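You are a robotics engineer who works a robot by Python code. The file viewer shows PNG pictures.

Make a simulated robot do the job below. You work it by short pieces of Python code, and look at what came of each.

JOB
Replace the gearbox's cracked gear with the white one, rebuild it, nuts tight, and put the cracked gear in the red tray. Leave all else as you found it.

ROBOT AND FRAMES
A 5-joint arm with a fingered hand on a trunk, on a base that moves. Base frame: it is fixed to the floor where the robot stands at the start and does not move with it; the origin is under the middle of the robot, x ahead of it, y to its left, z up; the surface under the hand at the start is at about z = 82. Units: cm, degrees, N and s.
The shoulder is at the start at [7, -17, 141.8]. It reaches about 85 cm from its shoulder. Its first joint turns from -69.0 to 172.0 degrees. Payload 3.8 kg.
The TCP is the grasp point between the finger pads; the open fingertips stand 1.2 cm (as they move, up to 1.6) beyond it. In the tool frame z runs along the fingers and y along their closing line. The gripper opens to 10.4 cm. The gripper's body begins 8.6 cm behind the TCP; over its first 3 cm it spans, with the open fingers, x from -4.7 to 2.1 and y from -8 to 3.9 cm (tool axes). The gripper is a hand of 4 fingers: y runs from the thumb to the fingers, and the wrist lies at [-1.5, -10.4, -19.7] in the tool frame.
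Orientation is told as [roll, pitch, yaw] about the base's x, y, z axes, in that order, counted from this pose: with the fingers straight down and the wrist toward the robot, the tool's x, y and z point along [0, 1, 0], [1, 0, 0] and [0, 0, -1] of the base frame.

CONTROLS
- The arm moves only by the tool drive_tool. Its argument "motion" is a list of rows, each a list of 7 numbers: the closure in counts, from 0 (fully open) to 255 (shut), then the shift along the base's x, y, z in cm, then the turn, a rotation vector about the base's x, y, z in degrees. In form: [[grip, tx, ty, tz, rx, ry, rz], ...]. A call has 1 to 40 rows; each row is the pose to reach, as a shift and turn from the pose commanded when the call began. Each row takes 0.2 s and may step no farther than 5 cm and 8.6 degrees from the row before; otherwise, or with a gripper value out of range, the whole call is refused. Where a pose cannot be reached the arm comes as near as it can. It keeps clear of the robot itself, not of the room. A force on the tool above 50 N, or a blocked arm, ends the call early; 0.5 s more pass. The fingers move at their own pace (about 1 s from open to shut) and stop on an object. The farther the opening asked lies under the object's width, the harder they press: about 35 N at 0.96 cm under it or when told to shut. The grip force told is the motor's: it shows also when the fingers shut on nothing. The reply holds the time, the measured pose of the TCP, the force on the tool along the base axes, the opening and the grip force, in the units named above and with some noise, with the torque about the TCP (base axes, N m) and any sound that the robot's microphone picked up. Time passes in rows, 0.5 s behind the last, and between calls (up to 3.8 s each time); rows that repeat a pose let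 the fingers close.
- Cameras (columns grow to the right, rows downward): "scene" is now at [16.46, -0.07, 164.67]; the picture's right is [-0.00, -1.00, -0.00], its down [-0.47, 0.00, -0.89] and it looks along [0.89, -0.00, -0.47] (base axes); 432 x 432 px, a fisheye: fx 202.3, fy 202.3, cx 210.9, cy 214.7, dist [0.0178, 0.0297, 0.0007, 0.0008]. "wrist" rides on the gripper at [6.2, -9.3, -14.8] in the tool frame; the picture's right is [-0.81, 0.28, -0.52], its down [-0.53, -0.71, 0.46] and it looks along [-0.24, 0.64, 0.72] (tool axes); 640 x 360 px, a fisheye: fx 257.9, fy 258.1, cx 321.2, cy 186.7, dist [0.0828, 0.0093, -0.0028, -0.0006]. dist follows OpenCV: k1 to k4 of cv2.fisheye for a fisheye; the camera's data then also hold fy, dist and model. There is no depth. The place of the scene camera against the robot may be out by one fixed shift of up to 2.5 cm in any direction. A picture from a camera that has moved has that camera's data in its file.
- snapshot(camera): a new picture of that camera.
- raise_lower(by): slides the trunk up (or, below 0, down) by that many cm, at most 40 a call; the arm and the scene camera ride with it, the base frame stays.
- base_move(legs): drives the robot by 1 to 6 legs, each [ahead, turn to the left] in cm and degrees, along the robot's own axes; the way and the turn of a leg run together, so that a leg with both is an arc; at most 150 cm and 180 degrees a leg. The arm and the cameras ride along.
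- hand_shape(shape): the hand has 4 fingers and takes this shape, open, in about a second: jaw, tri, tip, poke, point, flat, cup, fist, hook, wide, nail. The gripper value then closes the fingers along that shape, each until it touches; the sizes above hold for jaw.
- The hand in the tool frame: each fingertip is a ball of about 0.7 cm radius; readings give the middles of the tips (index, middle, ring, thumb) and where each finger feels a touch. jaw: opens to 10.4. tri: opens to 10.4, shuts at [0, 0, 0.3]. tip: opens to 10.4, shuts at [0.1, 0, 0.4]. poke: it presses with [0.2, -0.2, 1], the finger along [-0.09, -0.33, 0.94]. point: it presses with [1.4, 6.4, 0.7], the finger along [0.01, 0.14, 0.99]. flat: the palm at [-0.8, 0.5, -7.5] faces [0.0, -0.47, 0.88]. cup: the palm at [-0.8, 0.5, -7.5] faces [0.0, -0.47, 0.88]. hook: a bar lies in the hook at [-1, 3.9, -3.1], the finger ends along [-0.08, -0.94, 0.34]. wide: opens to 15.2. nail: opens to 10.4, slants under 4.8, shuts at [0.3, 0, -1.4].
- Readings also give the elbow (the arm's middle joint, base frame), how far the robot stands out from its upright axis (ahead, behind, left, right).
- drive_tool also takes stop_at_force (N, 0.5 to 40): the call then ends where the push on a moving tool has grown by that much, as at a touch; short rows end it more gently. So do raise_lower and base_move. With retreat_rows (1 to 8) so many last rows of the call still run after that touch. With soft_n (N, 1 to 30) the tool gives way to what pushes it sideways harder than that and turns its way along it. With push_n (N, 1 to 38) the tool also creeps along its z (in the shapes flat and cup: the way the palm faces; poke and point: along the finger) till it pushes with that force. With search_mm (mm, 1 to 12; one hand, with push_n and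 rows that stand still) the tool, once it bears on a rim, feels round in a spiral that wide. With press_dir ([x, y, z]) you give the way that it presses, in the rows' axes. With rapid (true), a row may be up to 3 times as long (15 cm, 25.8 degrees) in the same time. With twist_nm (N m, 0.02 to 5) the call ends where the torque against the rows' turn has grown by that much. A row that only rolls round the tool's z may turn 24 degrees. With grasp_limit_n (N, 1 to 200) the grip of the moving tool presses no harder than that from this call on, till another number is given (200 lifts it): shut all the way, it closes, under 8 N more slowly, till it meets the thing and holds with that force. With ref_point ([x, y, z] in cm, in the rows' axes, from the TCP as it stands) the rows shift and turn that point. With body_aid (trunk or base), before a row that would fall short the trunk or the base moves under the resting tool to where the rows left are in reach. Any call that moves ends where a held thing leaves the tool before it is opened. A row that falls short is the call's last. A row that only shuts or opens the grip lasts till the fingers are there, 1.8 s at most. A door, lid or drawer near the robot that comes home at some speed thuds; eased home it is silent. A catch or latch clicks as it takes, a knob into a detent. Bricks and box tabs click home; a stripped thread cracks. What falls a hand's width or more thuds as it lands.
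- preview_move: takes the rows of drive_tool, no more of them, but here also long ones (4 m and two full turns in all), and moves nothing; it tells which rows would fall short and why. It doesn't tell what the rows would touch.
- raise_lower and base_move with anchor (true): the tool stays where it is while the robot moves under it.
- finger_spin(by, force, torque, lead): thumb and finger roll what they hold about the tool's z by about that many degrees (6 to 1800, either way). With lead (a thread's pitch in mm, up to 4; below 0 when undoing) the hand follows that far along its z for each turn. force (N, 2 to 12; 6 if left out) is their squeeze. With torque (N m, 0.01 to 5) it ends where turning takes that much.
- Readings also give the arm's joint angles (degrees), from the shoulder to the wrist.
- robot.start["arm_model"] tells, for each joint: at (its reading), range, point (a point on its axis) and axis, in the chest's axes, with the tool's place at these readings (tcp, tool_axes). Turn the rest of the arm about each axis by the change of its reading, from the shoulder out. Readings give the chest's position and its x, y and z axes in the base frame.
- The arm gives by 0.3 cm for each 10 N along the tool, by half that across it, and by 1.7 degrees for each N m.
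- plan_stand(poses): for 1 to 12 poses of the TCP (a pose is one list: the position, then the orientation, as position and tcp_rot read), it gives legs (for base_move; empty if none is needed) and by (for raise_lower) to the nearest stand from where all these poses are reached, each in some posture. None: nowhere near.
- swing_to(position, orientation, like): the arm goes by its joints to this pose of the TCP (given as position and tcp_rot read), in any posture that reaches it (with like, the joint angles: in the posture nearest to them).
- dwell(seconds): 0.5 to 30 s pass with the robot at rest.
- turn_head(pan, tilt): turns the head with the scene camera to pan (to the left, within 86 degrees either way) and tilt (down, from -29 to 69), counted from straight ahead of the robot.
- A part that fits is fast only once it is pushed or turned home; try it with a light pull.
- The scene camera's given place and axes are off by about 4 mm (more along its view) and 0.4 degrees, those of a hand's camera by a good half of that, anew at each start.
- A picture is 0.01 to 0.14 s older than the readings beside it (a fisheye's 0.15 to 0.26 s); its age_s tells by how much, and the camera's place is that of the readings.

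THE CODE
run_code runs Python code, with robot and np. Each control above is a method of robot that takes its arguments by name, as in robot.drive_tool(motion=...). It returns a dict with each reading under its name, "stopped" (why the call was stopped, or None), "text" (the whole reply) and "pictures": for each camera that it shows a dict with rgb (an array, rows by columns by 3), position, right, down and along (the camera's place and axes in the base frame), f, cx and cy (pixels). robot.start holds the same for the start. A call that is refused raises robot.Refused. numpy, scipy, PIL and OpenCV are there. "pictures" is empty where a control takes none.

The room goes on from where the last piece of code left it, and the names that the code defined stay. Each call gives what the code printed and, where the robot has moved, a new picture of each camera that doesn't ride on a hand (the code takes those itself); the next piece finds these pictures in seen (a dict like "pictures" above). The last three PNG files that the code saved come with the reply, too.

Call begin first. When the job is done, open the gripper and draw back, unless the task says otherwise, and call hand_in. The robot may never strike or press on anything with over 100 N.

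Request:
begin()

```text
The code runs in /workdir/runs/start0.
time_s: 0.0
position: [43.87, -44.06, 102.78]
tcp_rot: [0.0, 0.1, 0.0]
force: [-0.2, 0.3, 0.4]
ft_torque: [-0.01, -0.02, 0.0]
grip_width: 10.34
gripper_force: 0.0
shape: jaw
fingertips: [[0.58, 5.8, 0.29], [-1.07, 5.97, 0.39], [-2.74, 5.9, 0.02], [0.01, -5.92, 0.13]]
joint angles: [-53.0, 108.4, 0.0, 103.7, 0.0, -13.7, 108.5]
elbow: [17.66, -49.22, 146.01]
trunk travel left (down, up): [-87.0, 7.0]
robot x, y, heading: [0.05, 0.24, 0.2]
stands out: [51.4, 27.2, 30.9, 56.1]
chest position: [0.03, 0.06, 141.63]
chest axes: [[1.0, 0.0, 0.0], [0.0, 1.0, 0.0003], [0.0, -0.0003, 1.0]]
head pan, tilt: [-0.1, 27.7]
at 0 s; pictures: scene
```

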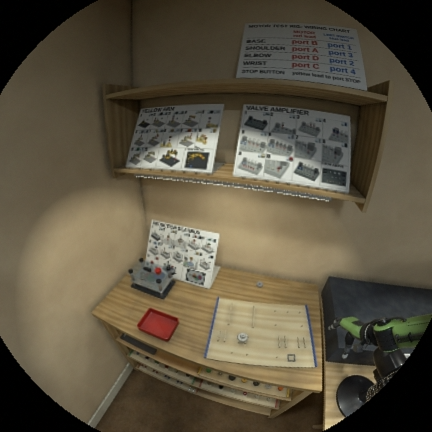

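```python
import pprint
s=robot.start
for k,v in s.items():
    if k!='pictures': print(k, v)
for k,v in s['pictures'].items():
    print(k,{a:(b if a!='rgb' else b.shape) for a,b in v.items()})
from PIL import Image
def save(rgb,name,scale=1,box=None):
    im=Image.fromarray(rgb)
    if box: im=im.crop(box)
    im=im.resize((int(im.width*scale),int(im.height*scale)),Image.BICUBIC)
    im.save(name)
save(s['pictures']['scene']['rgb'],'a.png',4,(80,190,340,420))
r=robot.snapshot(camera='wrist')
print({k:v for k,v in r.items() if k!='pictures'})
w=r['pictures']['wrist']
print({a:(b if a!='rgb' else b.shape) for a,b in w.items()})
save(w['rgb'],'b.png',2)
```

```text
stopped None
text time_s: 0.0
position: [43.87, -44.06, 102.78]
tcp_rot: [0.0, 0.1, 0.0]
force: [-0.2, 0.3, 0.4]
ft_torque: [-0.01, -0.02, 0.0]
grip_width: 10.34
gripper_force: 0.0
shape: jaw
fingertips: [[0.58, 5.8, 0.29], [-1.07, 5.97, 0.39], [-2.74, 5.9, 0.02], [0.01, -5.92, 0.13]]
joint angles: [-53.0, 108.4, 0.0, 103.7, 0.0, -13.7, 108.5]
elbow: [17.66, -49.22, 146.01]
trunk travel left (down, up): [-87.0, 7.0]
robot x, y, heading: [0.05, 0.24, 0.2]
stands out: [51.4, 27.2, 30.9, 56.1]
chest position: [0.03, 0.06, 141.63]
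chest axes: [[1.0, 0.0, 0.0], [0.0, 1.0, 0.0003], [0.0, -0.0003, 1.0]]
head pan, tilt: [-0.1, 27.7]
time_s 0.0
position [43.87, -44.06, 102.78]
tcp_rot [0.0, 0.1, 0.0]
force [-0.2, 0.3, 0.4]
ft_torque [-0.01, -0.02, 0.0]
grip_width 10.34
gripper_force 0.0
shape jaw
fingertips [[0.58, 5.8, 0.29], [-1.07, 5.97, 0.39], [-2.74, 5.9, 0.02], [0.01, -5.92, 0.13]]
joint angles [-53.0, 108.4, 0.0, 103.7, 0.0, -13.7, 108.5]
elbow [17.66, -49.22, 146.01]
trunk travel left (down, up) [-87.0, 7.0]
robot x, y, heading [0.05, 0.24, 0.2]
stands out [51.4, 27.2, 30.9, 56.1]
chest position [0.03, 0.06, 141.63]
chest axes [[1.0, 0.0, 0.0], [0.0, 1.0, 0.0003], [0.0, -0.0003, 1.0]]
head pan, tilt [-0.1, 27.7]
arm_model {'at': [-53.0, 108.45, 0.0, 103.74, 0.0, -13.73, 108.45], 'range': [[-66.0, 170.0], [-23.0, 147.0], [0.0, 0.0], [2.0, 144.0], [0.0, 0.0], [-115.0, 115.0], [-172.0, 172.0]], 'point': [[6.99, -10.0, 0.01], [6.99, -16.92, 0.01], [9.57, -26.58, 1.95], [17.36, -49.13, 4.12], [23.27, -49.81, -3.34], [33.38, -45.47, -19.17], [36.69, -45.48, -23.56]], 'axis': [[0.0, -1.0, 0.0003], [-0.6019, 0.0002, 0.7986], [0.0, 0.0, 0.0], [0.7576, 0.3166, 0.5708], [0.0, 0.0, 0.0], [0.7576, 0.3166, 0.5708], [0.6018, -0.0001, -0.7986]], 'slides': [False, False, False, False, False, False, False], 'tcp': [43.83, -43.98, -38.89], 'tool_axes': [[-0.0001, 1.0, -0.0001], [1.0, 0.0001, 0.0], [0.0, -0.0001, -1.0]]}
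scene {'position': array([ 1.6460e+01, -7.0000e-02,  1.6467e+02]), 'right': array([-2.2e-03, -1.0e+00, -3.0e-04]), 'down': array([-0.4654,  0.0013, -0.8851]), 'along': array([ 0.8851, -0.0018, -0.4654]), 'f': 202.3, 'cx': 210.9, 'cy': 214.7, 'fy': 202.3, 'dist': array([0.0178, 0.0297, 0.0007, 0.0008]), 'model': 'fisheye', 'age_s': 0.209, 'rgb': (432, 432, 3)}
wrist {'position': array([ 34.58, -37.77, 117.64]), 'right': array([ 0.2751, -0.8112,  0.5161]), 'down': array([-0.7134, -0.5321, -0.4559]), 'along': array([ 0.6445, -0.2427, -0.725 ]), 'f': 257.9, 'cx': 321.2, 'cy': 186.7, 'fy': 258.1, 'dist': array([ 0.0828,  0.0093, -0.0028, -0.0006]), 'model': 'fisheye', 'age_s': 0.185, 'rgb': (360, 640, 3)}
{'stopped': None, 'text': 'taken', 'taken': ''}
{'position': array([ 34.58, -37.77, 117.64]), 'right': array([ 0.2751, -0.8112,  0.5161]), 'down': array([-0.7134, -0.5321, -0.4559]), 'along': array([ 0.6445, -0.2427, -0.725 ]), 'f': 257.9, 'cx': 321.2, 'cy': 186.7, 'fy': 258.1, 'dist': array([ 0.0828,  0.0093, -0.0028, -0.0006]), 'model': 'fisheye', 'age_s': 0.185, 'rgb': (360, 640, 3)}
at 0 s; pictures: a.png, b.png
```

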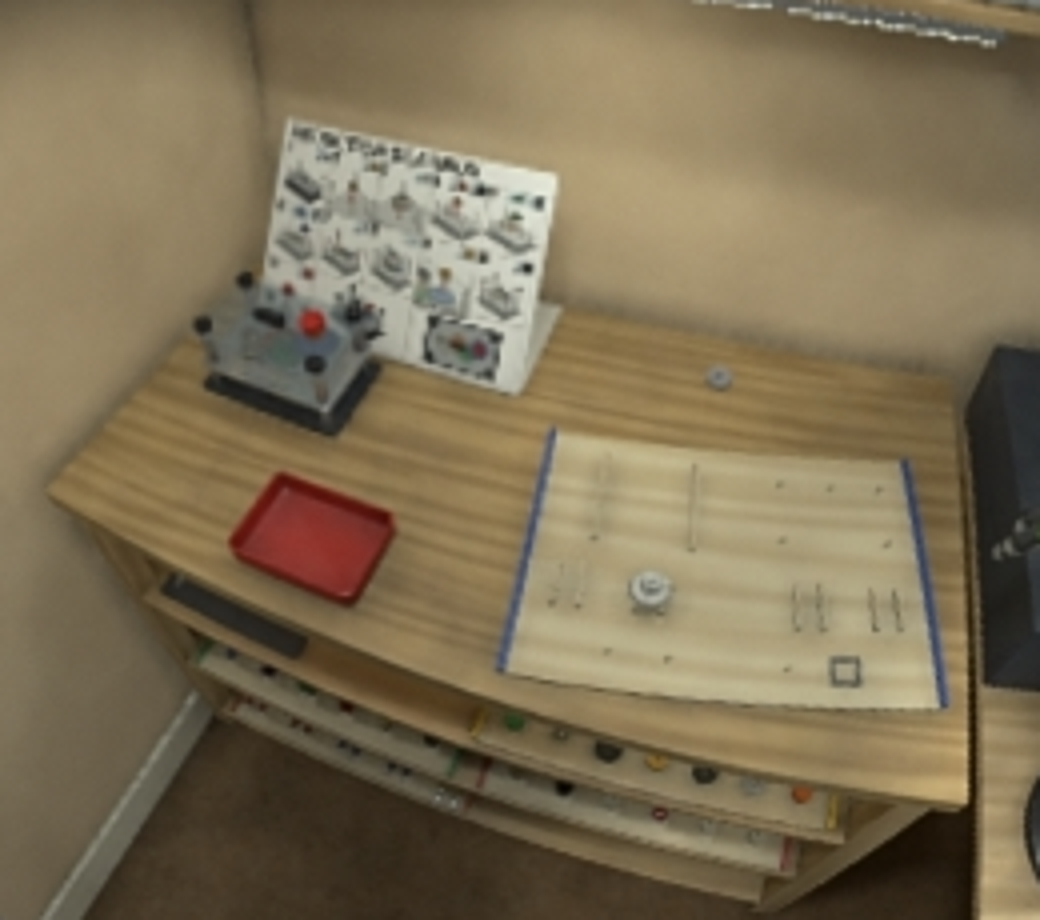

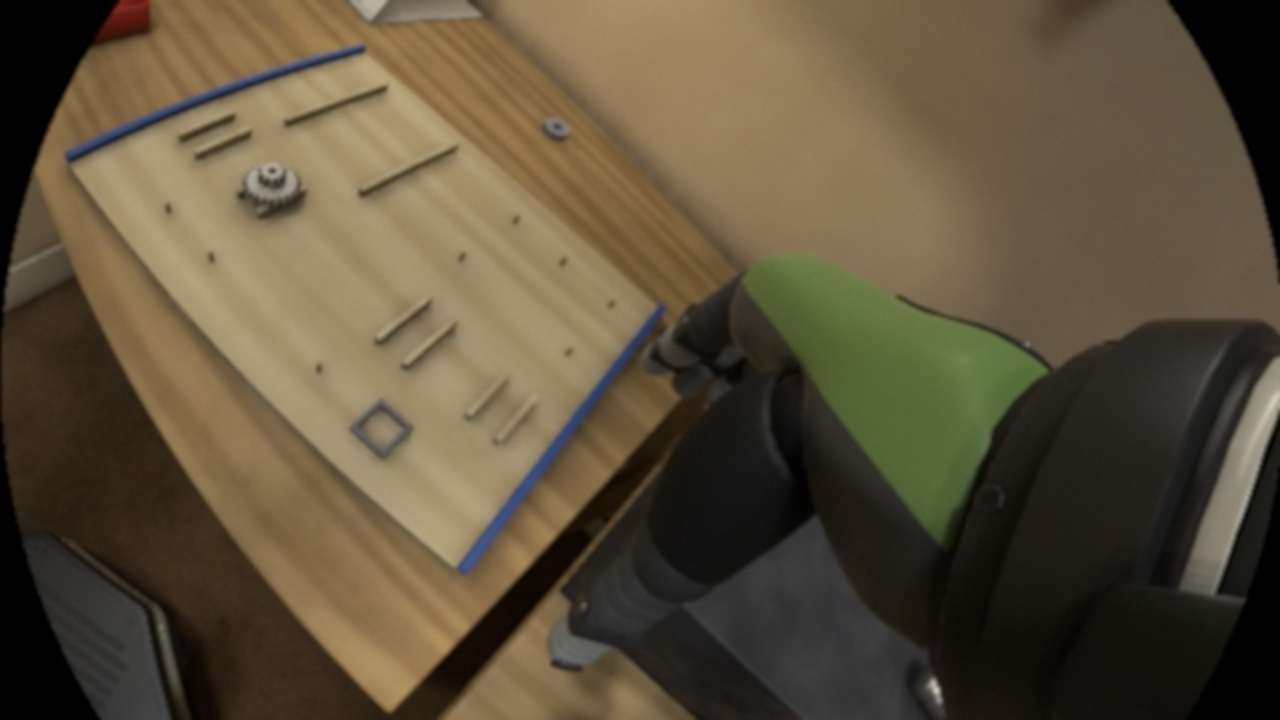

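```python
import cv2
from scipy.spatial.transform import Rotation as Rot
def camR(p): return np.array([p['right'],p['down'],p['along']],float)
def ray(p,u,v):
    x=(u-p['cx'])/p['f']; y=(v-p['cy'])/p['fy']
    td=np.hypot(x,y); th=td; k=p['dist']
    for i in range(20):
        f=th*(1+k[0]*th**2+k[1]*th**4+k[2]*th**6+k[3]*th**8)-td
        df=1+3*k[0]*th**2+5*k[1]*th**4+7*k[2]*th**6+9*k[3]*th**8
        th-=f/df
    d=np.array([np.sin(th)*x/max(td,1e-9),np.sin(th)*y/max(td,1e-9),np.cos(th)])
    d=camR(p).T@d
    return d/np.linalg.norm(d)
def onz(p,u,v,z):
    d=ray(p,u,v); o=np.array(p['position'],float)
    return o+d*(z-o[2])/d[2]
def proj(p,P):
    P=np.asarray(P,float)
    q=(P-np.array(p['position']))@camR(p).T
    r=np.hypot(q[...,0],q[...,1]); th=np.arctan2(r,q[...,2]); k=p['dist']
    td=th*(1+k[0]*th**2+k[1]*th**4+k[2]*th**6+k[3]*th**8)
    r=np.maximum(r,1e-9)
    return np.stack([p['cx']+p['f']*td*q[...,0]/r,p['cy']+p['fy']*td*q[...,1]/r],-1)
def tri(obs):
    A=np.zeros((3,3));b=np.zeros(3)
    for p,u,v in obs:
        d=ray(p,u,v);M=np.eye(3)-np.outer(d,d);A+=M;b+=M@np.array(p['position'])
    X=np.linalg.solve(A,b)
    return X,[np.round(proj(p,X)-[u,v],1) for p,u,v in obs]
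def topview(p,z,x0,x1,y0,y1,ppc,name=None,grid=5):
    xs=np.arange(x1,x0,-1/ppc); ys=np.arange(y1,y0,-1/ppc)
    X,Y=np.meshgrid(xs,ys,indexing='ij')
    uv=proj(p,np.stack([X,Y,np.full_like(X,z)],-1)).astype(np.float32)
    im=cv2.remap(p['rgb'],uv[...,0],uv[...,1],cv2.INTER_CUBIC)
    im=np.ascontiguousarray(im)
    if grid:
        for x in np.arange(np.ceil(x0/grid)*grid,x1,grid):
            r=int((x1-x)*ppc); cv2.line(im,(0,r),(12,r),(0,255,255),1); cv2.putText(im,'%g'%x,(14,r+4),0,0.4,(0,255,255),1)
            for y in np.arange(np.ceil(y0/grid)*grid,y1,grid):
                c=int((y1-y)*ppc); cv2.circle(im,(c,r),1,(0,255,255),-1)
        for y in np.arange(np.ceil(y0/grid)*grid,y1,grid):
            c=int((y1-y)*ppc); cv2.line(im,(c,0),(c,12),(0,255,255),1); cv2.putText(im,'%g'%y,(c-10,24),0,0.4,(0,255,255),1)
    if name: Image.fromarray(im).save(name)
    return im
sc=s['pictures']['scene']
topview(sc,82,10,100,-70,80,7,'a.png',10)
topview(w,82,10,100,-70,80,7,'b.png',10)
print(tri([(sc,80+650/4,190+583/4),(w,272/2,172/2)]))
print(tri([(sc,80+718/4,190+377/4),(w,557/2,128/2)]))
print(tri([(sc,80+846/4,190+670/4),(w,382/2,428/2)]))
```

```text
(array([ 59.54102164, -13.54454814,  84.77891404]), [array([ 0.2, -1. ]), array([-2. ,  1.7])])
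(array([ 91.88752191, -27.22234696,  82.1965387 ]), [array([ 0.5, -0.7]), array([-1.9,  0.6])])
(array([ 48.19602841, -33.19802697,  82.02508205]), [array([-0.1, -0.8]), array([-1.4,  2.1])])
at 0 s; pictures: a.png, b.png
```

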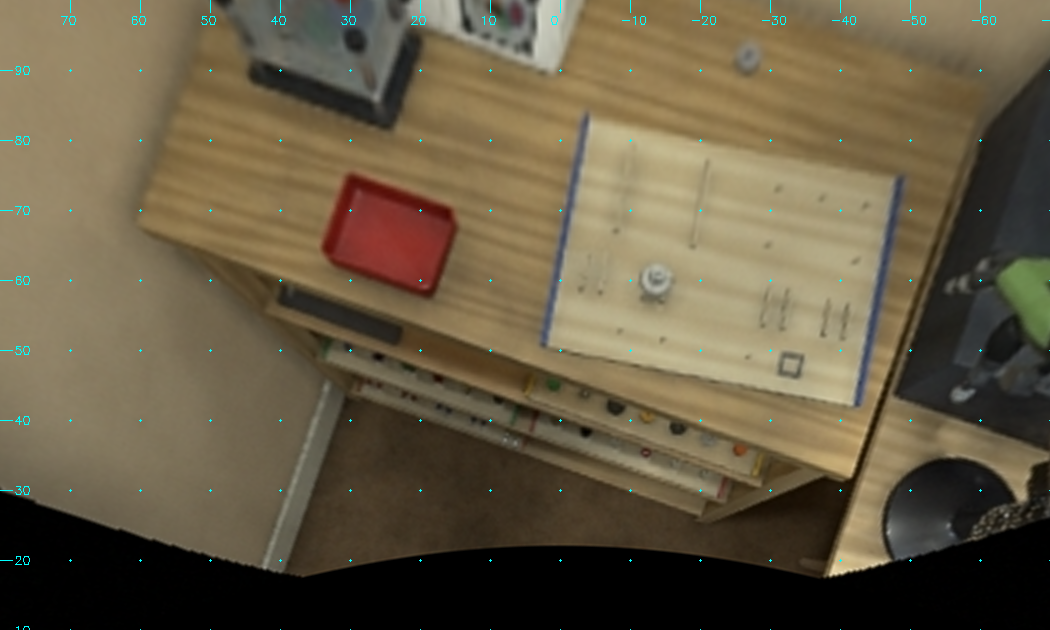

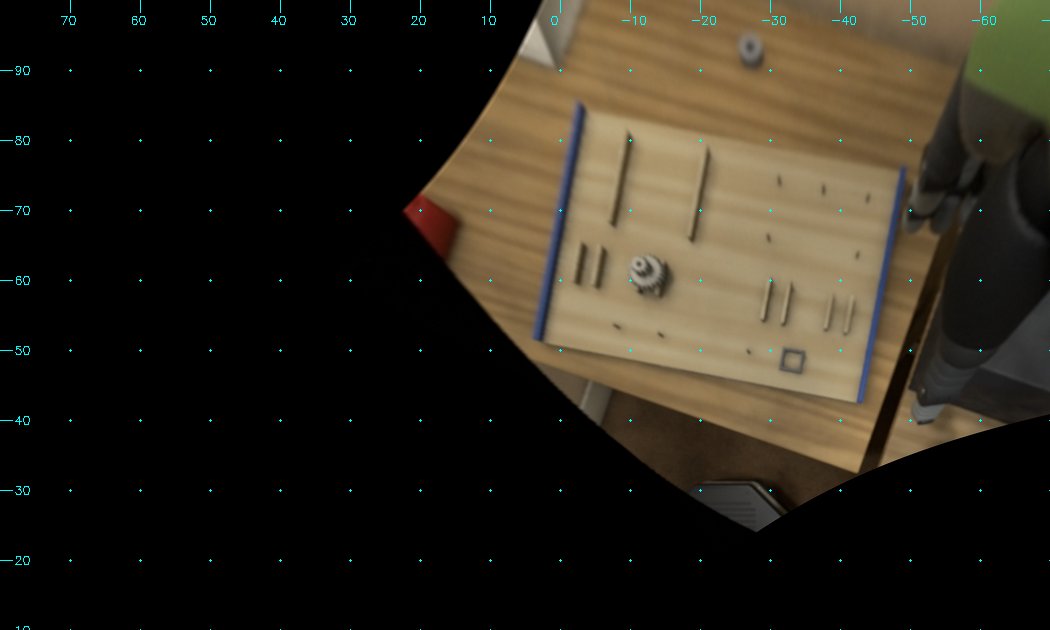

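```python
ims=[]
for pan,tilt in [(45,55),(0,69),(-55,50)]:
    r=robot.turn_head(pan=pan,tilt=tilt)
    print(list(r['pictures'].keys()))
    if not r['pictures']:
        r=robot.snapshot(camera='scene')
    ims.append(r['pictures']['scene'])
for i,p in enumerate(ims): save(p['rgb'],'abc'[i]+'.png',2)
robot.turn_head(pan=10,tilt=45)
```

```text
[]
[]
[]
at 6 s; pictures: scene, a.png, b.png, c.png
```

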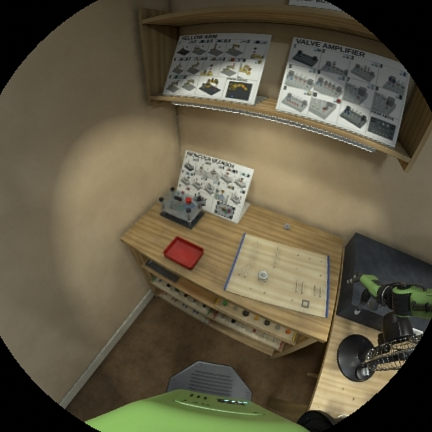

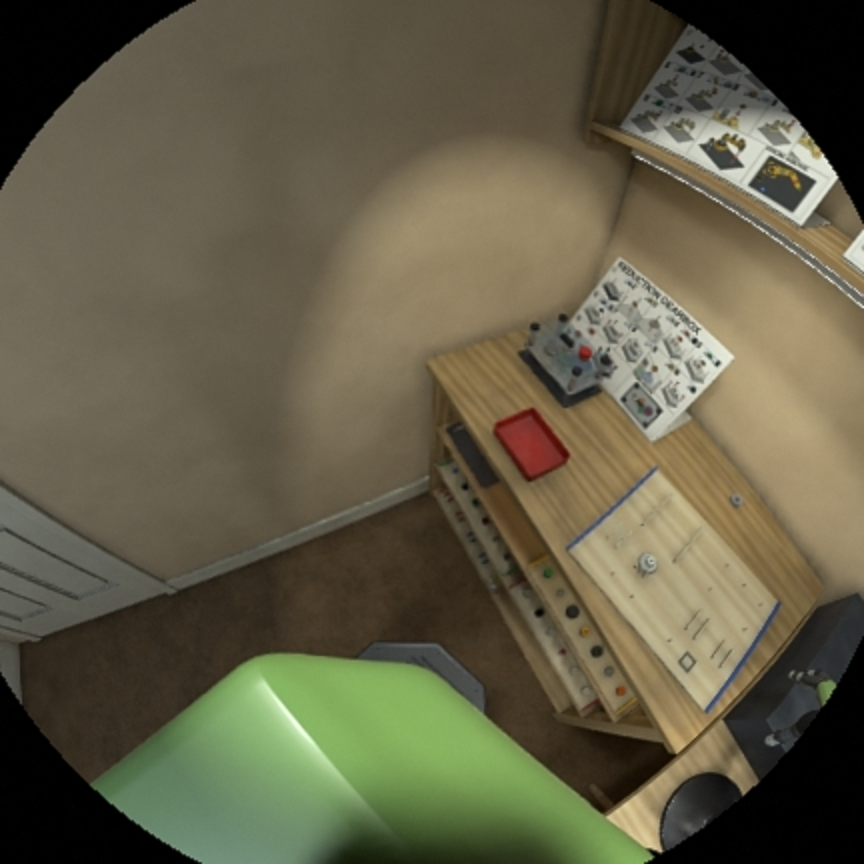

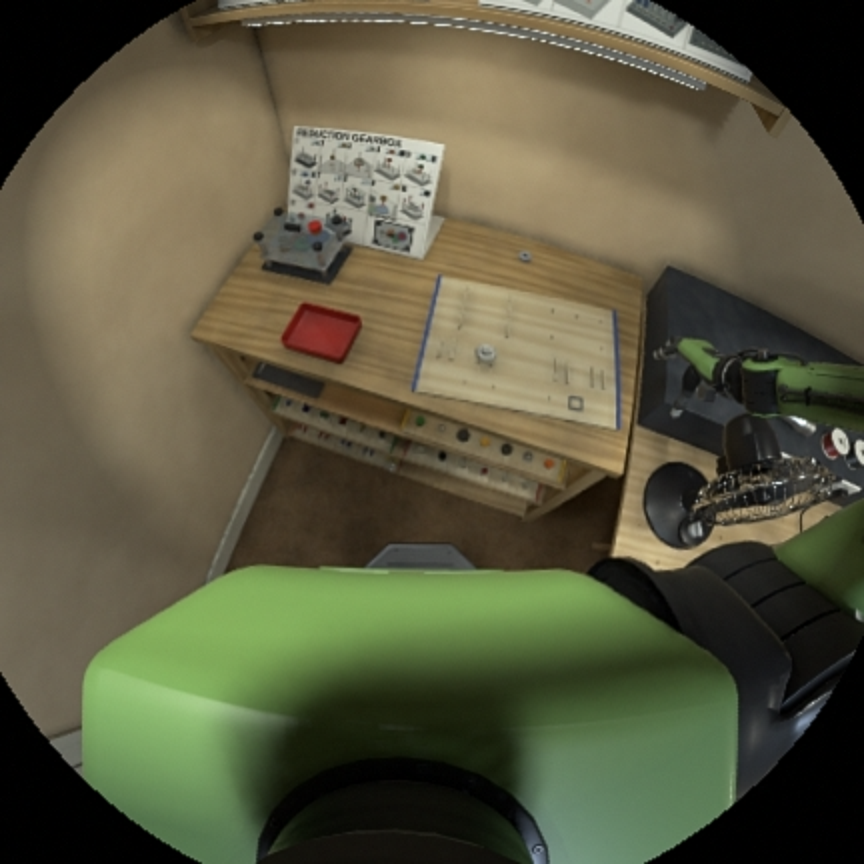

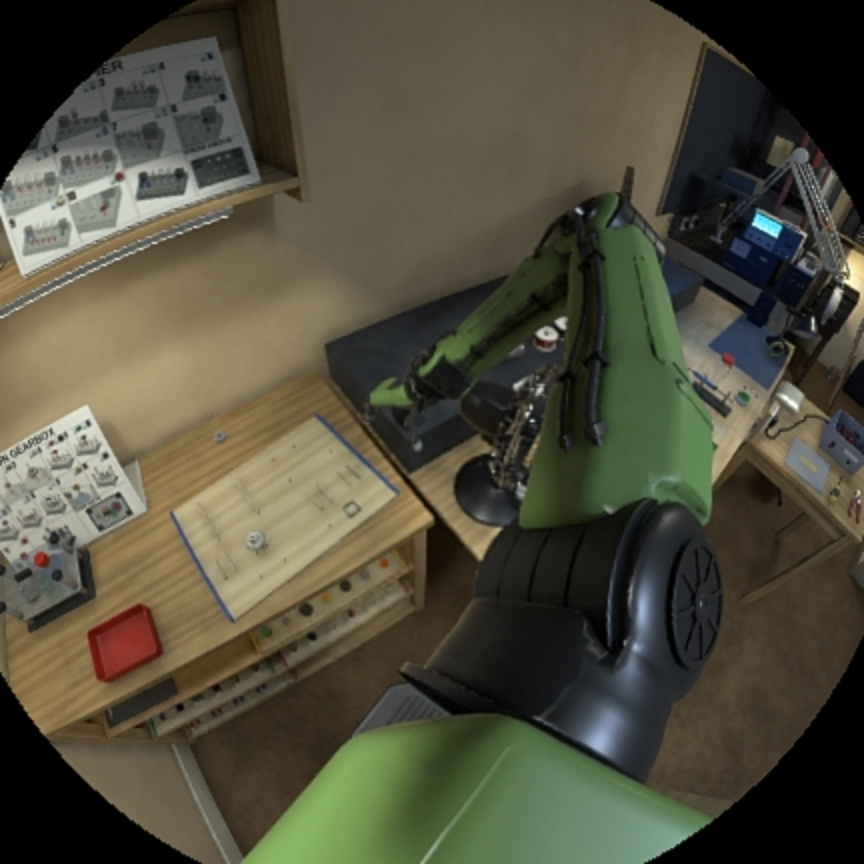

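```python
topview(ims[0],0,-60,130,-70,130,5,'a.png',10)
topview(ims[1],0,-60,130,-70,130,5,'b.png',10)
topview(ims[2],82,-30,130,-130,70,5,'c.png',10)
am=s['arm_model']
J=[0,1,3,5,6]
def fk(q7):
    R=np.eye(3);t=np.zeros(3);pts=[]
    for i in J:
        a=np.array(am['axis'][i]);a=a/np.linalg.norm(a);p=np.array(am['point'][i])
        pts.append(R@p+t)
        Ri=Rot.from_rotvec(a*np.radians(q7[i]-am['at'][i])).as_matrix()
        t=R@(p-Ri@p)+t;R=R@Ri
    return R@np.array(am['tcp'])+t, R@np.array(am['tool_axes']).T, pts
print(fk(am['at']))
R0=np.array([[0,1,0],[1,0,0],[0,0,-1]],float).T
def rpy2R(rpy): return Rot.from_euler('xyz',rpy,degrees=True).as_matrix()@R0
def R2rpy(R): return Rot.from_matrix(R@R0.T).as_euler('xyz',degrees=True)
for yaw in (-30,0,30,60):
    print(yaw, robot.plan_stand(poses=[[92,31,100,0,0,yaw],[92,31,88,0,0,yaw]])['text'])
```

```text
(array([ 43.83, -43.98, -38.89]), array([[-1.e-04,  1.e+00,  0.e+00],
       [ 1.e+00,  1.e-04, -1.e-04],
       [-1.e-04,  0.e+00, -1.e+00]]), [array([  6.99, -10.  ,   0.01]), array([ 6.990e+00, -1.692e+01,  1.000e-02]), array([ 17.36, -49.13,   4.12]), array([ 33.38, -45.47, -19.17]), array([ 36.69, -45.48, -23.56])])
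-30 legs: None
by: None
0 legs: [[0.0, 59.0], [43.73, 0.0], [0.0, -44.0]]
by: -20.0
30 legs: None
by: None
60 legs: None
by: None
at 6 s; pictures: scene, a.png, b.png, c.png
```

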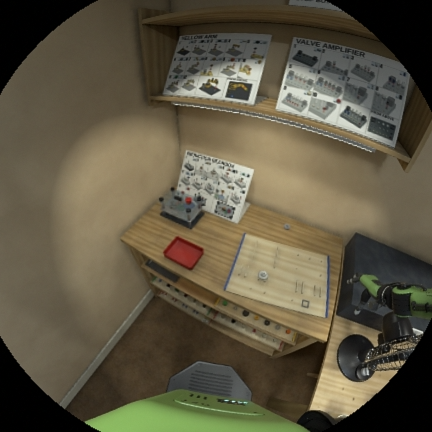

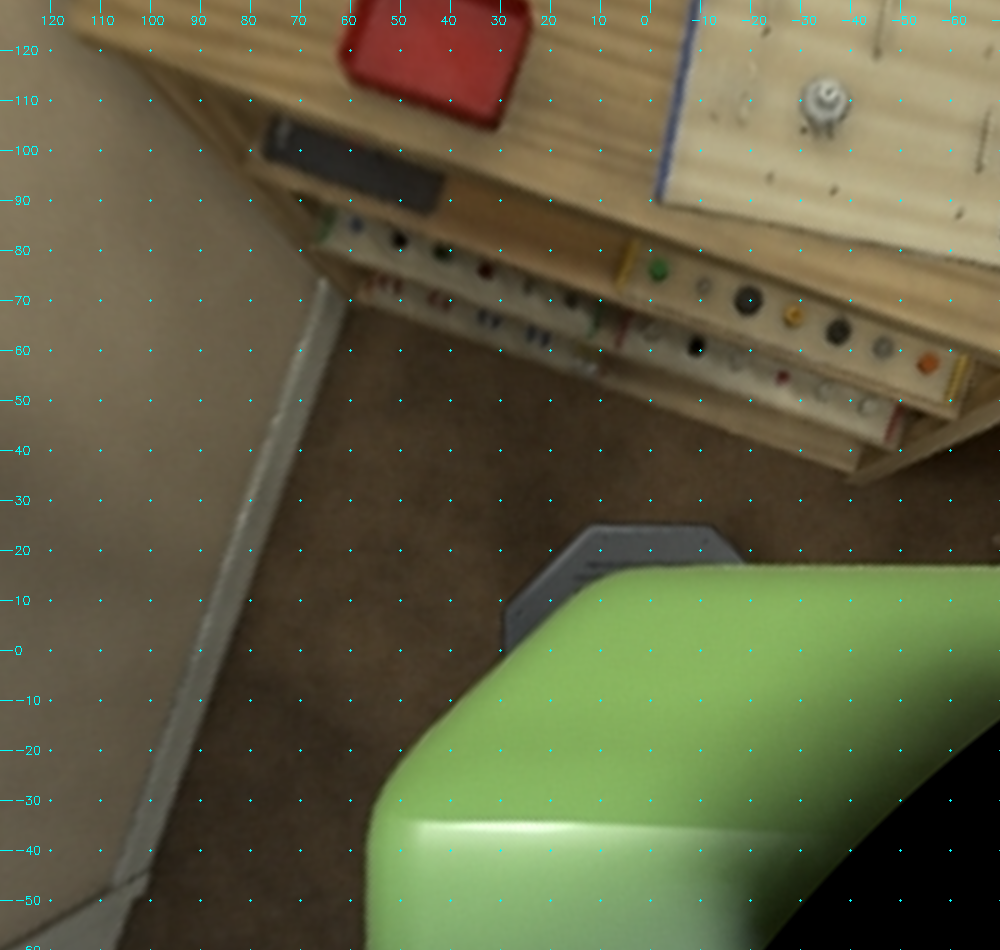

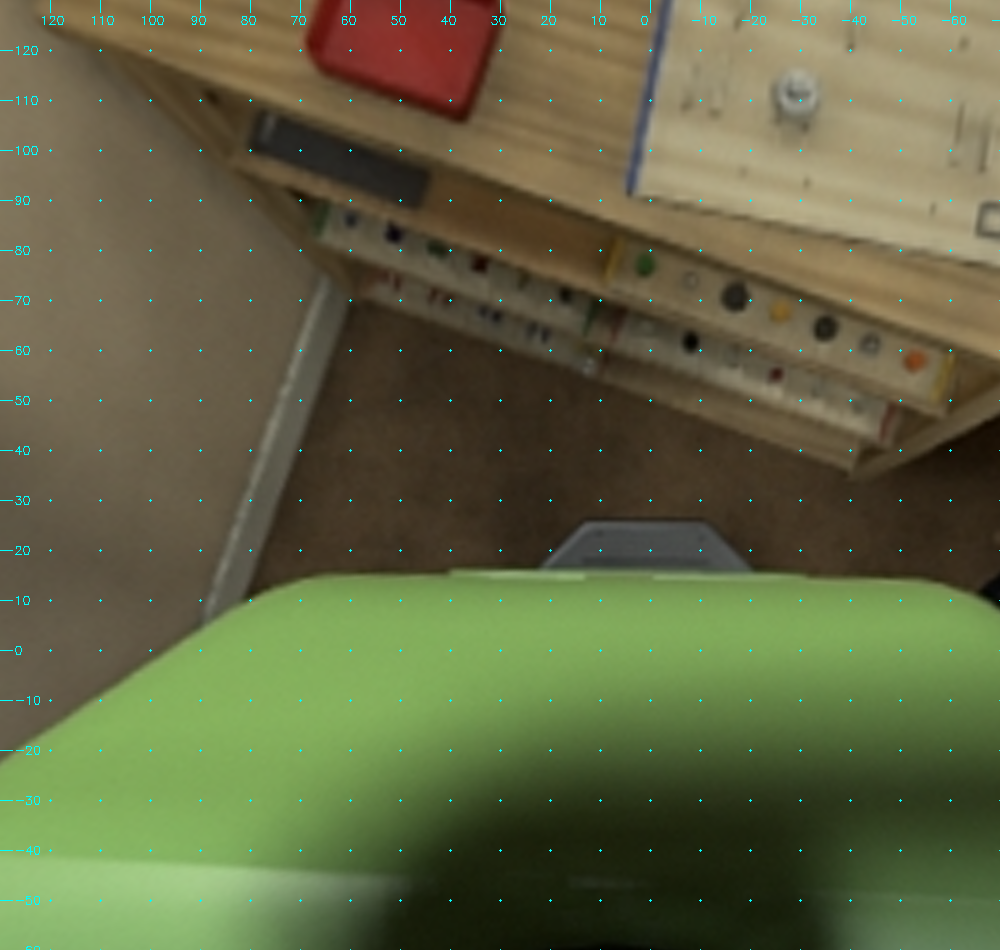

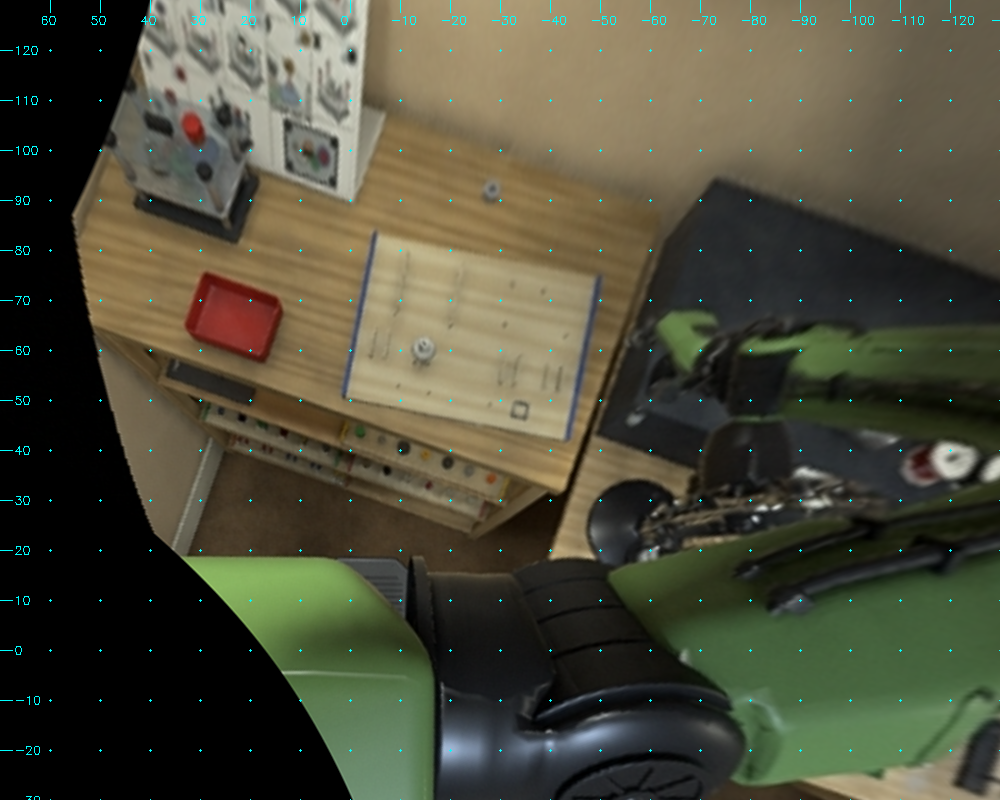

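```python
from scipy.optimize import least_squares
lo=np.array([am['range'][i][0] for i in J]);hi=np.array([am['range'][i][1] for i in J])
AX=[np.array(am['axis'][i])/np.linalg.norm(am['axis'][i]) for i in J]
PT=[np.array(am['point'][i]) for i in J]
AT=np.array([am['at'][i] for i in J])
TCP0=np.array(am['tcp']);TA=np.array(am['tool_axes']).T
def rod(a,t):
    K=np.array([[0,-a[2],a[1]],[a[2],0,-a[0]],[-a[1],a[0],0]])
    return np.eye(3)+np.sin(t)*K+(1-np.cos(t))*K@K
def fk5(q):
    R=np.eye(3);t=np.zeros(3);pts=[]
    for i in range(5):
        p=PT[i];pts.append(R@p+t)
        Ri=rod(AX[i],np.radians(q[i]-AT[i]))
        t=R@(p-Ri@p)+t;R=R@Ri
    return R@TCP0+t,R@TA,pts
def ik_xy(x,y,R,q0):
    def f(q):
        p,Rq,_=fk5(q)
        return np.r_[p[0]-x,p[1]-y,30*(Rq-R).ravel()]
    r=least_squares(f,np.clip(q0,lo+.1,hi-.1),bounds=(lo,hi),max_nfev=60)
    return r.x,np.linalg.norm(r.fun),fk5(r.x)[0][2]
import time
t=time.time()
seeds=[AT,np.array([20,20,60,0,0.]),np.array([0,60,80,-20,60.]),np.array([60,10,30,-50,0.])]
for x,y in [(60,14),(60,0),(60,-17),(60,-30),(50,-17),(50,0),(45,-40)]:
    print('xy',x,y)
    for yaw in (-30,-15,0,15,30,45,60,90):
        out=[]
        for q0 in seeds:
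            q,e,z=ik_xy(x,y,rpy2R([0,0,yaw]),q0)
            if e<0.05 and not any(abs(z-o[0])<0.5 for o in out): out.append((round(z,1),np.round(q).tolist()))
        if out: print('  ',yaw,out)
print(time.time()-t)
```

```text
xy 60 14
xy 60 0
   30 [(np.float64(-28.3), [35.0, -18.0, 95.0, -97.0, -24.0])]
xy 60 -17
xy 60 -30
xy 50 -17
xy 50 0
   30 [(np.float64(-45.3), [7.0, -19.0, 101.0, -76.0, -33.0])]
xy 45 -40
   -30 [(np.float64(-72.0), [19.0, 18.0, 19.0, -6.0, 29.0])]
   -15 [(np.float64(-38.8), [-60.0, 123.0, 112.0, -33.0, 136.0])]
   0 [(np.float64(-37.3), [-53.0, 115.0, 110.0, -20.0, 115.0])]
   15 [(np.float64(-36.6), [-50.0, 112.0, 105.0, -6.0, 100.0])]
   30 [(np.float64(-35.6), [-49.0, 112.0, 100.0, 9.0, 89.0])]
   45 [(np.float64(-33.9), [-49.0, 115.0, 94.0, 24.0, 79.0])]
   60 [(np.float64(-31.7), [-50.0, 119.0, 89.0, 38.0, 70.0])]
   90 [(np.float64(-27.5), [-53.0, 129.0, 78.0, 63.0, 51.0])]
5.490157127380371
at 6 s; pictures: none, as the robot has not moved
```

```python
rng=np.random.default_rng(0)
# sample: choose q0..q2, solve q3,q4 so that tool z is straight down
rows=[]
N=400000
Q=rng.uniform(lo[:3],hi[:3],(N,3))
def rodv(a,t):
    K=np.array([[0,-a[2],a[1]],[a[2],0,-a[0]],[-a[1],a[0],0]])
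    return np.eye(3)+np.sin(t)[:,None,None]*K+(1-np.cos(t))[:,None,None]*(K@K)
def fkv(Q):
    n=len(Q);R=np.tile(np.eye(3),(n,1,1));t=np.zeros((n,3));pts=[]
    for i in range(Q.shape[1]):
        p=PT[i];pts.append(R@p+t)
        Ri=rodv(AX[i],np.radians(Q[:,i]-AT[i]))
        t=np.einsum('nij,nj->ni',R,p-Ri@p)+t;R=R@Ri
    return R,t,pts
R,t,_=fkv(Q)
dz=np.einsum('nji,j->ni',R,np.array([0,0,-1.]))  # desired z in link frame
z0=TA[:,2];c=AX[4]@z0
a4=AX[3];b1=AX[4];b2=np.cross(a4,b1)
A=dz@b1;B=dz@b2;M=np.hypot(A,B);ok=M>c
sol=[]
for sg in (1,-1):
    th=np.arctan2(B,A)+sg*np.arccos(np.clip(c/M,-1,1))
    Rw=rodv(a4,th);d=np.einsum('nji,nj->ni',Rw,dz)
    e1=z0-c*b1;e1/=np.linalg.norm(e1);e2=np.cross(b1,e1)
    ph=np.arctan2(d@e2,d@e1)
    q4=(np.degrees(th)+AT[3]+180)%360-180;q5=(np.degrees(ph)+AT[4]+180)%360-180
    m=ok&(abs(q4)<115)&(abs(q5)<172)
    sol.append(np.c_[Q,q4,q5][m])
S=np.vstack(sol);R,t,pts=fkv(S)
P=R@TCP0+t;RT=R@TA
yaw=np.degrees(np.arctan2(RT[:,1,1],RT[:,0,1]))
print(len(S),RT[:,2,2].max())
m0=(P[:,2]>-62)&(P[:,2]<-15)
for y in (10,0,-10,-17,-25,-35,-45,-55):
    for x in (35,45,55,60,65,70):
        m=m0&(abs(P[:,0]-x)<1)&(abs(P[:,1]-y)<1)
        if m.sum():
            o=np.argsort(yaw[m]);idx=np.where(m)[0][o];idx=idx[np.linspace(0,len(idx)-1,6).astype(int)]
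            print((x,y),m.sum(),[(int(yaw[i]),int(P[i,2]),int(S[i,1])) for i in idx])
```

```text
246998 -1.000000001554253
(55, 10) 12 [(33, -60, -19), (33, -60, -19), (34, -59, -20), (34, -61, -20), (34, -59, -20), (39, -52, -22)]
(60, 10) 27 [(30, -57, -18), (31, -58, -18), (33, -57, -19), (34, -53, -19), (36, -50, -20), (38, -47, -22)]
(65, 10) 38 [(30, -52, -18), (31, -50, -19), (33, -48, -19), (34, -46, -20), (36, -43, -21), (38, -35, -22)]
(70, 10) 40 [(28, -43, -19), (30, -38, -19), (31, -29, -20), (32, -25, -21), (33, -35, -20), (34, -28, -21)]
(35, 0) 10 [(20, -56, -21), (21, -57, -22), (22, -55, -22), (160, -58, -16), (161, -57, -17), (164, -61, -17)]
(45, 0) 44 [(20, -60, -15), (26, -54, -20), (33, -44, -22), (172, -53, -16), (175, -53, -16), (179, -54, -17)]
(55, 0) 36 [(19, -61, -12), (23, -57, -14), (27, -46, -16), (30, -38, -18), (32, -32, -19), (36, -26, -21)]
(60, 0) 57 [(18, -61, -11), (21, -56, -13), (25, -45, -15), (28, -32, -16), (30, -17, -18), (32, -25, -18)]
(65, 0) 54 [(17, -57, -10), (19, -55, -11), (22, -48, -13), (24, -35, -14), (25, -19, -15), (28, -26, -16)]
(70, 0) 47 [(16, -51, -10), (18, -47, -11), (19, -50, -11), (20, -43, -12), (22, -25, -13), (23, -28, -14)]
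(35, -10) 52 [(5, -59, -7), (7, -51, -9), (8, -45, -10), (10, -41, -10), (11, -44, -13), (172, -60, -7)]
(45, -10) 64 [(6, -59, -5), (9, -47, -7), (11, -46, -9), (13, -33, -9), (16, -32, -10), (178, -57, -7)]
(55, -10) 48 [(6, -56, -4), (8, -48, -5), (9, -53, -5), (11, -32, -7), (12, -24, -7), (14, -22, -8)]
(60, -10) 42 [(6, -57, -3), (7, -53, -4), (8, -51, -5), (10, -39, -6), (10, -31, -6), (12, -24, -7)]
(65, -10) 63 [(5, -59, -3), (6, -52, -4), (7, -40, -4), (8, -28, -5), (9, -15, -5), (11, -25, -6)]
(70, -10) 54 [(5, -53, -3), (6, -19, -4), (7, -48, -4), (7, -19, -4), (8, -20, -5), (9, -27, -5)]
(35, -17) 55 [(-5, -41, 5), (-3, -53, 4), (-2, -47, 2), (-1, -47, 2), (63, -24, 134), (95, -16, 141)]
(45, -17) 43 [(-6, -32, 4), (-3, -42, 2), (-3, -31, 2), (-2, -39, 1), (-1, -57, 1), (-1, -47, 0)]
(55, -17) 52 [(-5, -23, 3), (-4, -43, 2), (-3, -30, 2), (-2, -39, 1), (-1, -40, 1), (-1, -61, 0)]
(60, -17) 48 [(-5, -22, 3), (-3, -19, 2), (-2, -60, 1), (-2, -43, 1), (-1, -42, 1), (0, -56, 0)]
(65, -17) 52 [(-4, -35, 2), (-3, -53, 1), (-2, -54, 1), (-1, -61, 1), (-1, -42, 0), (0, -59, 0)]
(70, -17) 53 [(-3, -24, 2), (-3, -30, 1), (-2, -50, 1), (-1, -24, 1), (-1, -53, 1), (0, -42, 0)]
(35, -25) 98 [(-173, -61, 6), (-19, -41, 20), (-11, -59, 12), (86, -34, 127), (110, -32, 138), (127, -34, 146)]
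(45, -25) 93 [(-176, -58, 6), (-23, -37, 16), (-18, -43, 14), (0, -32, 146), (19, -28, 134), (76, -19, 135)]
(55, -25) 39 [(-23, -26, 14), (-20, -36, 12), (-19, -43, 12), (-17, -42, 11), (-14, -52, 9), (-12, -61, 8)]
(60, -25) 54 [(-21, -22, 12), (-18, -16, 11), (-17, -36, 10), (-16, -40, 10), (-14, -42, 9), (-11, -59, 6)]
(65, -25) 50 [(-18, -22, 11), (-17, -27, 10), (-15, -33, 9), (-14, -37, 8), (-11, -52, 7), (-10, -60, 6)]
(70, -25) 72 [(-16, -20, 10), (-14, -25, 9), (-13, -44, 8), (-13, -37, 7), (-11, -51, 7), (-10, -52, 6)]
(35, -35) 100 [(-165, -61, 14), (-46, -43, 36), (-28, -58, 28), (-23, -39, 115), (33, -43, 96), (102, -39, 127)]
(45, -35) 164 [(-178, -55, 15), (-49, -35, 28), (-28, -58, 21), (62, -29, 122), (107, -23, 138), (128, -30, 145)]
(55, -35) 96 [(-45, -29, 25), (-36, -42, 21), (-29, -56, 17), (-1, -30, 141), (19, -24, 134), (171, -35, 16)]
(60, -35) 75 [(-39, -23, 22), (-37, -25, 21), (-29, -48, 17), (-4, -30, 146), (6, -24, 144), (19, -16, 141)]
(65, -35) 55 [(-35, -28, 20), (-33, -21, 20), (-32, -26, 19), (-30, -40, 17), (-25, -53, 15), (-22, -58, 13)]
(70, -35) 53 [(-30, -28, 18), (-28, -32, 17), (-27, -31, 16), (-26, -36, 16), (-24, -41, 14), (-21, -49, 13)]
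(35, -45) 73 [(-161, -61, 23), (-129, -51, 30), (-51, -56, 37), (-29, -43, 99), (34, -43, 96), (84, -39, 115)]
(45, -45) 110 [(-179, -48, 26), (-171, -48, 25), (-51, -56, 30), (42, -33, 112), (96, -25, 129), (179, -49, 24)]
(55, -45) 70 [(-67, -27, 34), (-62, -32, 32), (-54, -42, 29), (-41, -59, 23), (-2, -30, 129), (39, -15, 129)]
(60, -45) 86 [(-56, -24, 31), (-51, -32, 28), (-44, -50, 24), (-37, -58, 21), (-2, -26, 136), (18, -15, 135)]
(65, -45) 57 [(-48, -24, 28), (-45, -38, 26), (-43, -41, 24), (-37, -49, 22), (-9, -24, 143), (2, -15, 143)]
(70, -45) 45 [(-39, -28, 24), (-38, -18, 26), (-37, -28, 24), (-36, -36, 23), (-35, -37, 23), (-32, -41, 22)]
(35, -55) 77 [(-171, -54, 34), (-152, -59, 31), (-118, -56, 34), (-38, -45, 101), (39, -39, 98), (80, -35, 111)]
(45, -55) 41 [(-99, -43, 38), (-71, -55, 34), (-21, -39, 112), (0, -37, 106), (59, -22, 117), (77, -15, 123)]
(55, -55) 73 [(-79, -23, 41), (-74, -35, 37), (-59, -52, 31), (-51, -56, 29), (-7, -29, 124), (23, -16, 124)]
(60, -55) 66 [(-66, -25, 37), (-63, -17, 38), (-61, -41, 33), (-54, -48, 30), (-12, -25, 131), (4, -17, 130)]
(65, -55) 68 [(-55, -25, 34), (-52, -32, 32), (-51, -36, 31), (-49, -19, 34), (-45, -42, 29), (-7, -15, 138)]
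(70, -55) 24 [(-42, -25, 30), (-39, -27, 31), (-38, -25, 31), (-37, -19, 31), (-36, -23, 31), (-31, -15, 32)]
at 6 s; pictures: none, as the robot has not moved
```

```python
print(robot.preview_move(motion=[[0,0,0,10,0,0,0]])['text'])
print(robot.preview_move(motion=[[0,0,0,-15,0,0,0]])['text'])
r=robot.raise_lower(by=5)
r=robot.base_move(legs=[[10,40]])
print(r['text'])
r=robot.turn_head(pan=-35,tilt=45)
r=robot.snapshot(camera='wrist');save(r['pictures']['wrist']['rgb'],'a.png',2)
```

```text
would fall short: row 1 (row 1: the arm can't take that pose from this posture; short by 10.0 cm and 0.0 degrees; no clear posture reaches the last pose from here; with body_aid the robot looks for a place from which the rows are in reach)
fingertips at the last pose, as now bent (base frame): [[49.6, -43.4, 112.5], [49.7, -45.1, 112.4], [49.7, -46.8, 112.8], [37.9, -44.0, 112.6]]
would fall short: row 1 (row 1: the arm can't take that pose from this posture; short by 14.9 cm and 0.0 degrees; the last pose is in reach with the trunk moved by -15.0 cm; with body_aid the robot looks for a place from which the rows are in reach)
fingertips at the last pose, as now bent (base frame): [[49.6, -43.4, 87.5], [49.7, -45.1, 87.4], [49.7, -46.8, 87.8], [37.9, -44.0, 87.6]]
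time_s: 10.1
position: [71.14, -2.17, 107.82]
tcp_rot: [0.1, -0.1, 40.2]
force: [-0.4, -0.1, -0.2]
ft_torque: [-0.01, 0.01, 0.01]
grip_width: 10.34
gripper_force: 0.0
shape: jaw
fingertips: [[0.58, 5.8, 0.29], [-1.07, 5.97, 0.39], [-2.74, 5.9, 0.02], [0.01, -5.92, 0.13]]
joint angles: [-53.0, 108.5, 0.0, 103.7, 0.0, -13.7, 108.5]
elbow: [54.31, -22.95, 150.74]
trunk travel left (down, up): [-91.9, 2.1]
robot x, y, heading: [9.58, 3.49, 40.1]
stands out: [51.4, 27.2, 30.9, 56.1]
chest position: [9.14, 3.13, 146.7]
chest axes: [[0.7643, 0.6449, 0.001], [-0.6449, 0.7643, 0.0007], [-0.0003, -0.0011, 1.0]]
head pan, tilt: [10.1, 45.0]
at 12 s; pictures: scene, a.png
```

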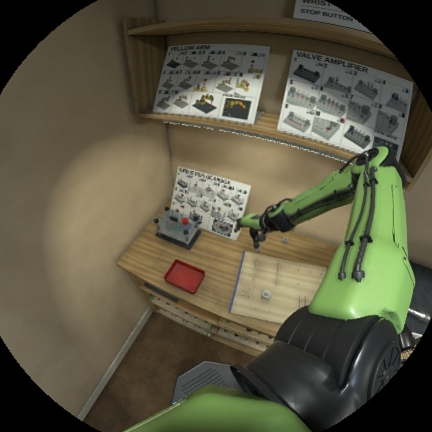

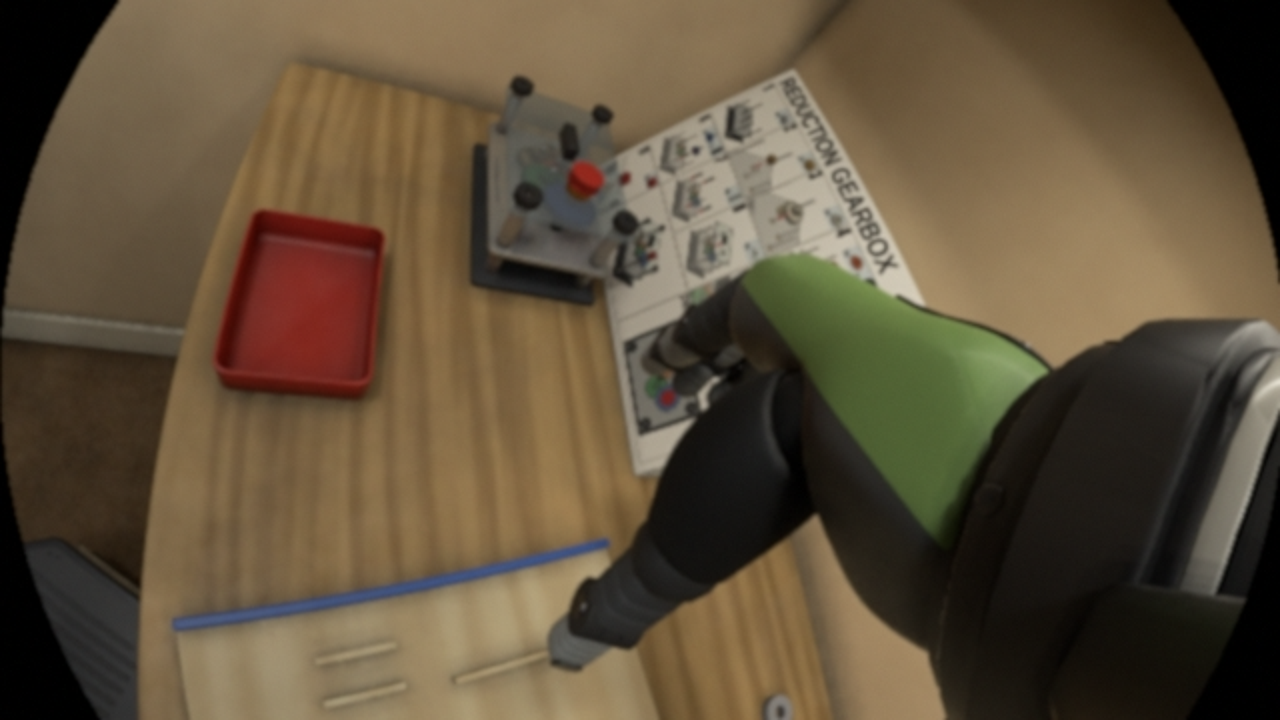

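```python
w1=r['pictures']['wrist'];s1=seen['scene']
save(w1['rgb'],'a.png',6,(215,25,345,170))
save(s1['rgb'],'b.png',8,(140,160,260,260))
for dz in (-1,-3,-5,-8):
    print(dz,robot.preview_move(motion=[[0,0,0,dz,0,0,0]])['text'][:200])
print(robot.preview_move(motion=[[0,0,0,-i,0,0,0] for i in range(1,21)])['text'])
print(tri([(sc,80+312/4,190+322/4),(w1,586/2,176/2)]))
print(tri([(sc,80+315/4,190+364/4),(w1,528/2,196/2)]))
print(tri([(sc,80+203/4,190+325/4),(w1,521/2,86/2)]))
print(tri([(sc,80+245/4,190+280/4),(w1,602/2,114/2)]))
print(tri([(sc,80+352/4,190+312/4),(w1,625/2,222/2)]))
print('sheet',tri([(sc,80+290/4,190+118/4),(w1,793/2,69/2)]),tri([(sc,80+517/4,190+393/4),(w1,637/2,473/2)]))
```

```text
-1 would fall short: row 1 (row 1: the arm can't take that pose from this posture; short by 0.9 cm and 0.0 degrees; no clear posture reaches the last pose from here; with body_aid the robot looks for a p
-3 would fall short: row 1 (row 1: the arm can't take that pose from this posture; short by 2.9 cm and 0.0 degrees; no clear posture reaches the last pose from here; with body_aid the robot looks for a p
-5 would fall short: row 1 (row 1: the arm can't take that pose from this posture; short by 4.9 cm and 0.0 degrees; the last pose is in reach with the trunk moved by -5.0 cm; with body_aid the robot look
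-8 would fall short: row 1 (row 1: the arm can't take that pose from this posture; short by 7.9 cm and 0.0 degrees; no clear posture reaches the last pose from here; it does with the base -10.0 cm ahead 
would fall short: row 1, 2, 3, 4, 5, 6, 7, 8, 9, 10, 11, 12, 13, 14, 15, 16, 17, 18, 19, 20 (row 1: the arm can't take that pose from this posture; short by 0.9 cm and 0.0 degrees; the last pose is in reach with the trunk moved by -20.0 cm; with body_aid the robot looks for a place from which the rows are in reach)
fingertips at the last pose, as now bent (base frame): [[75.1, 2.2, 87.5], [76.3, 0.9, 87.4], [77.4, -0.4, 87.8], [66.6, -5.8, 87.6]]
(array([91.19267957, 26.96068547, 93.30186299]), [array([ 0. , -0.5]), array([-1.2,  0.6])])
(array([84.75145137, 25.49237679, 92.03795415]), [array([-0. , -0.2]), array([-0.5,  0.4])])
(array([90.130336  , 41.96960539, 92.55790091]), [array([ 0. , -0.3]), array([-0.7,  0.4])])
(array([99.88234427, 38.74009205, 92.4591864 ]), [array([ 0.1, -0.4]), array([-1. ,  0.4])])
(array([95.07990157, 22.55074134, 91.51292015]), [array([ 0. , -0.2]), array([-0.5,  0.3])])
sheet (array([118.112143  ,  34.10491025, 108.17003464]), [array([ 0.1, -0.1]), array([-0.5, -0. ])]) (array([93.65064881,  0.50948834, 77.19980074]), [array([0.4, 0.2]), array([ 0.1, -1.1])])
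at 12 s; pictures: scene, a.png, b.png
```

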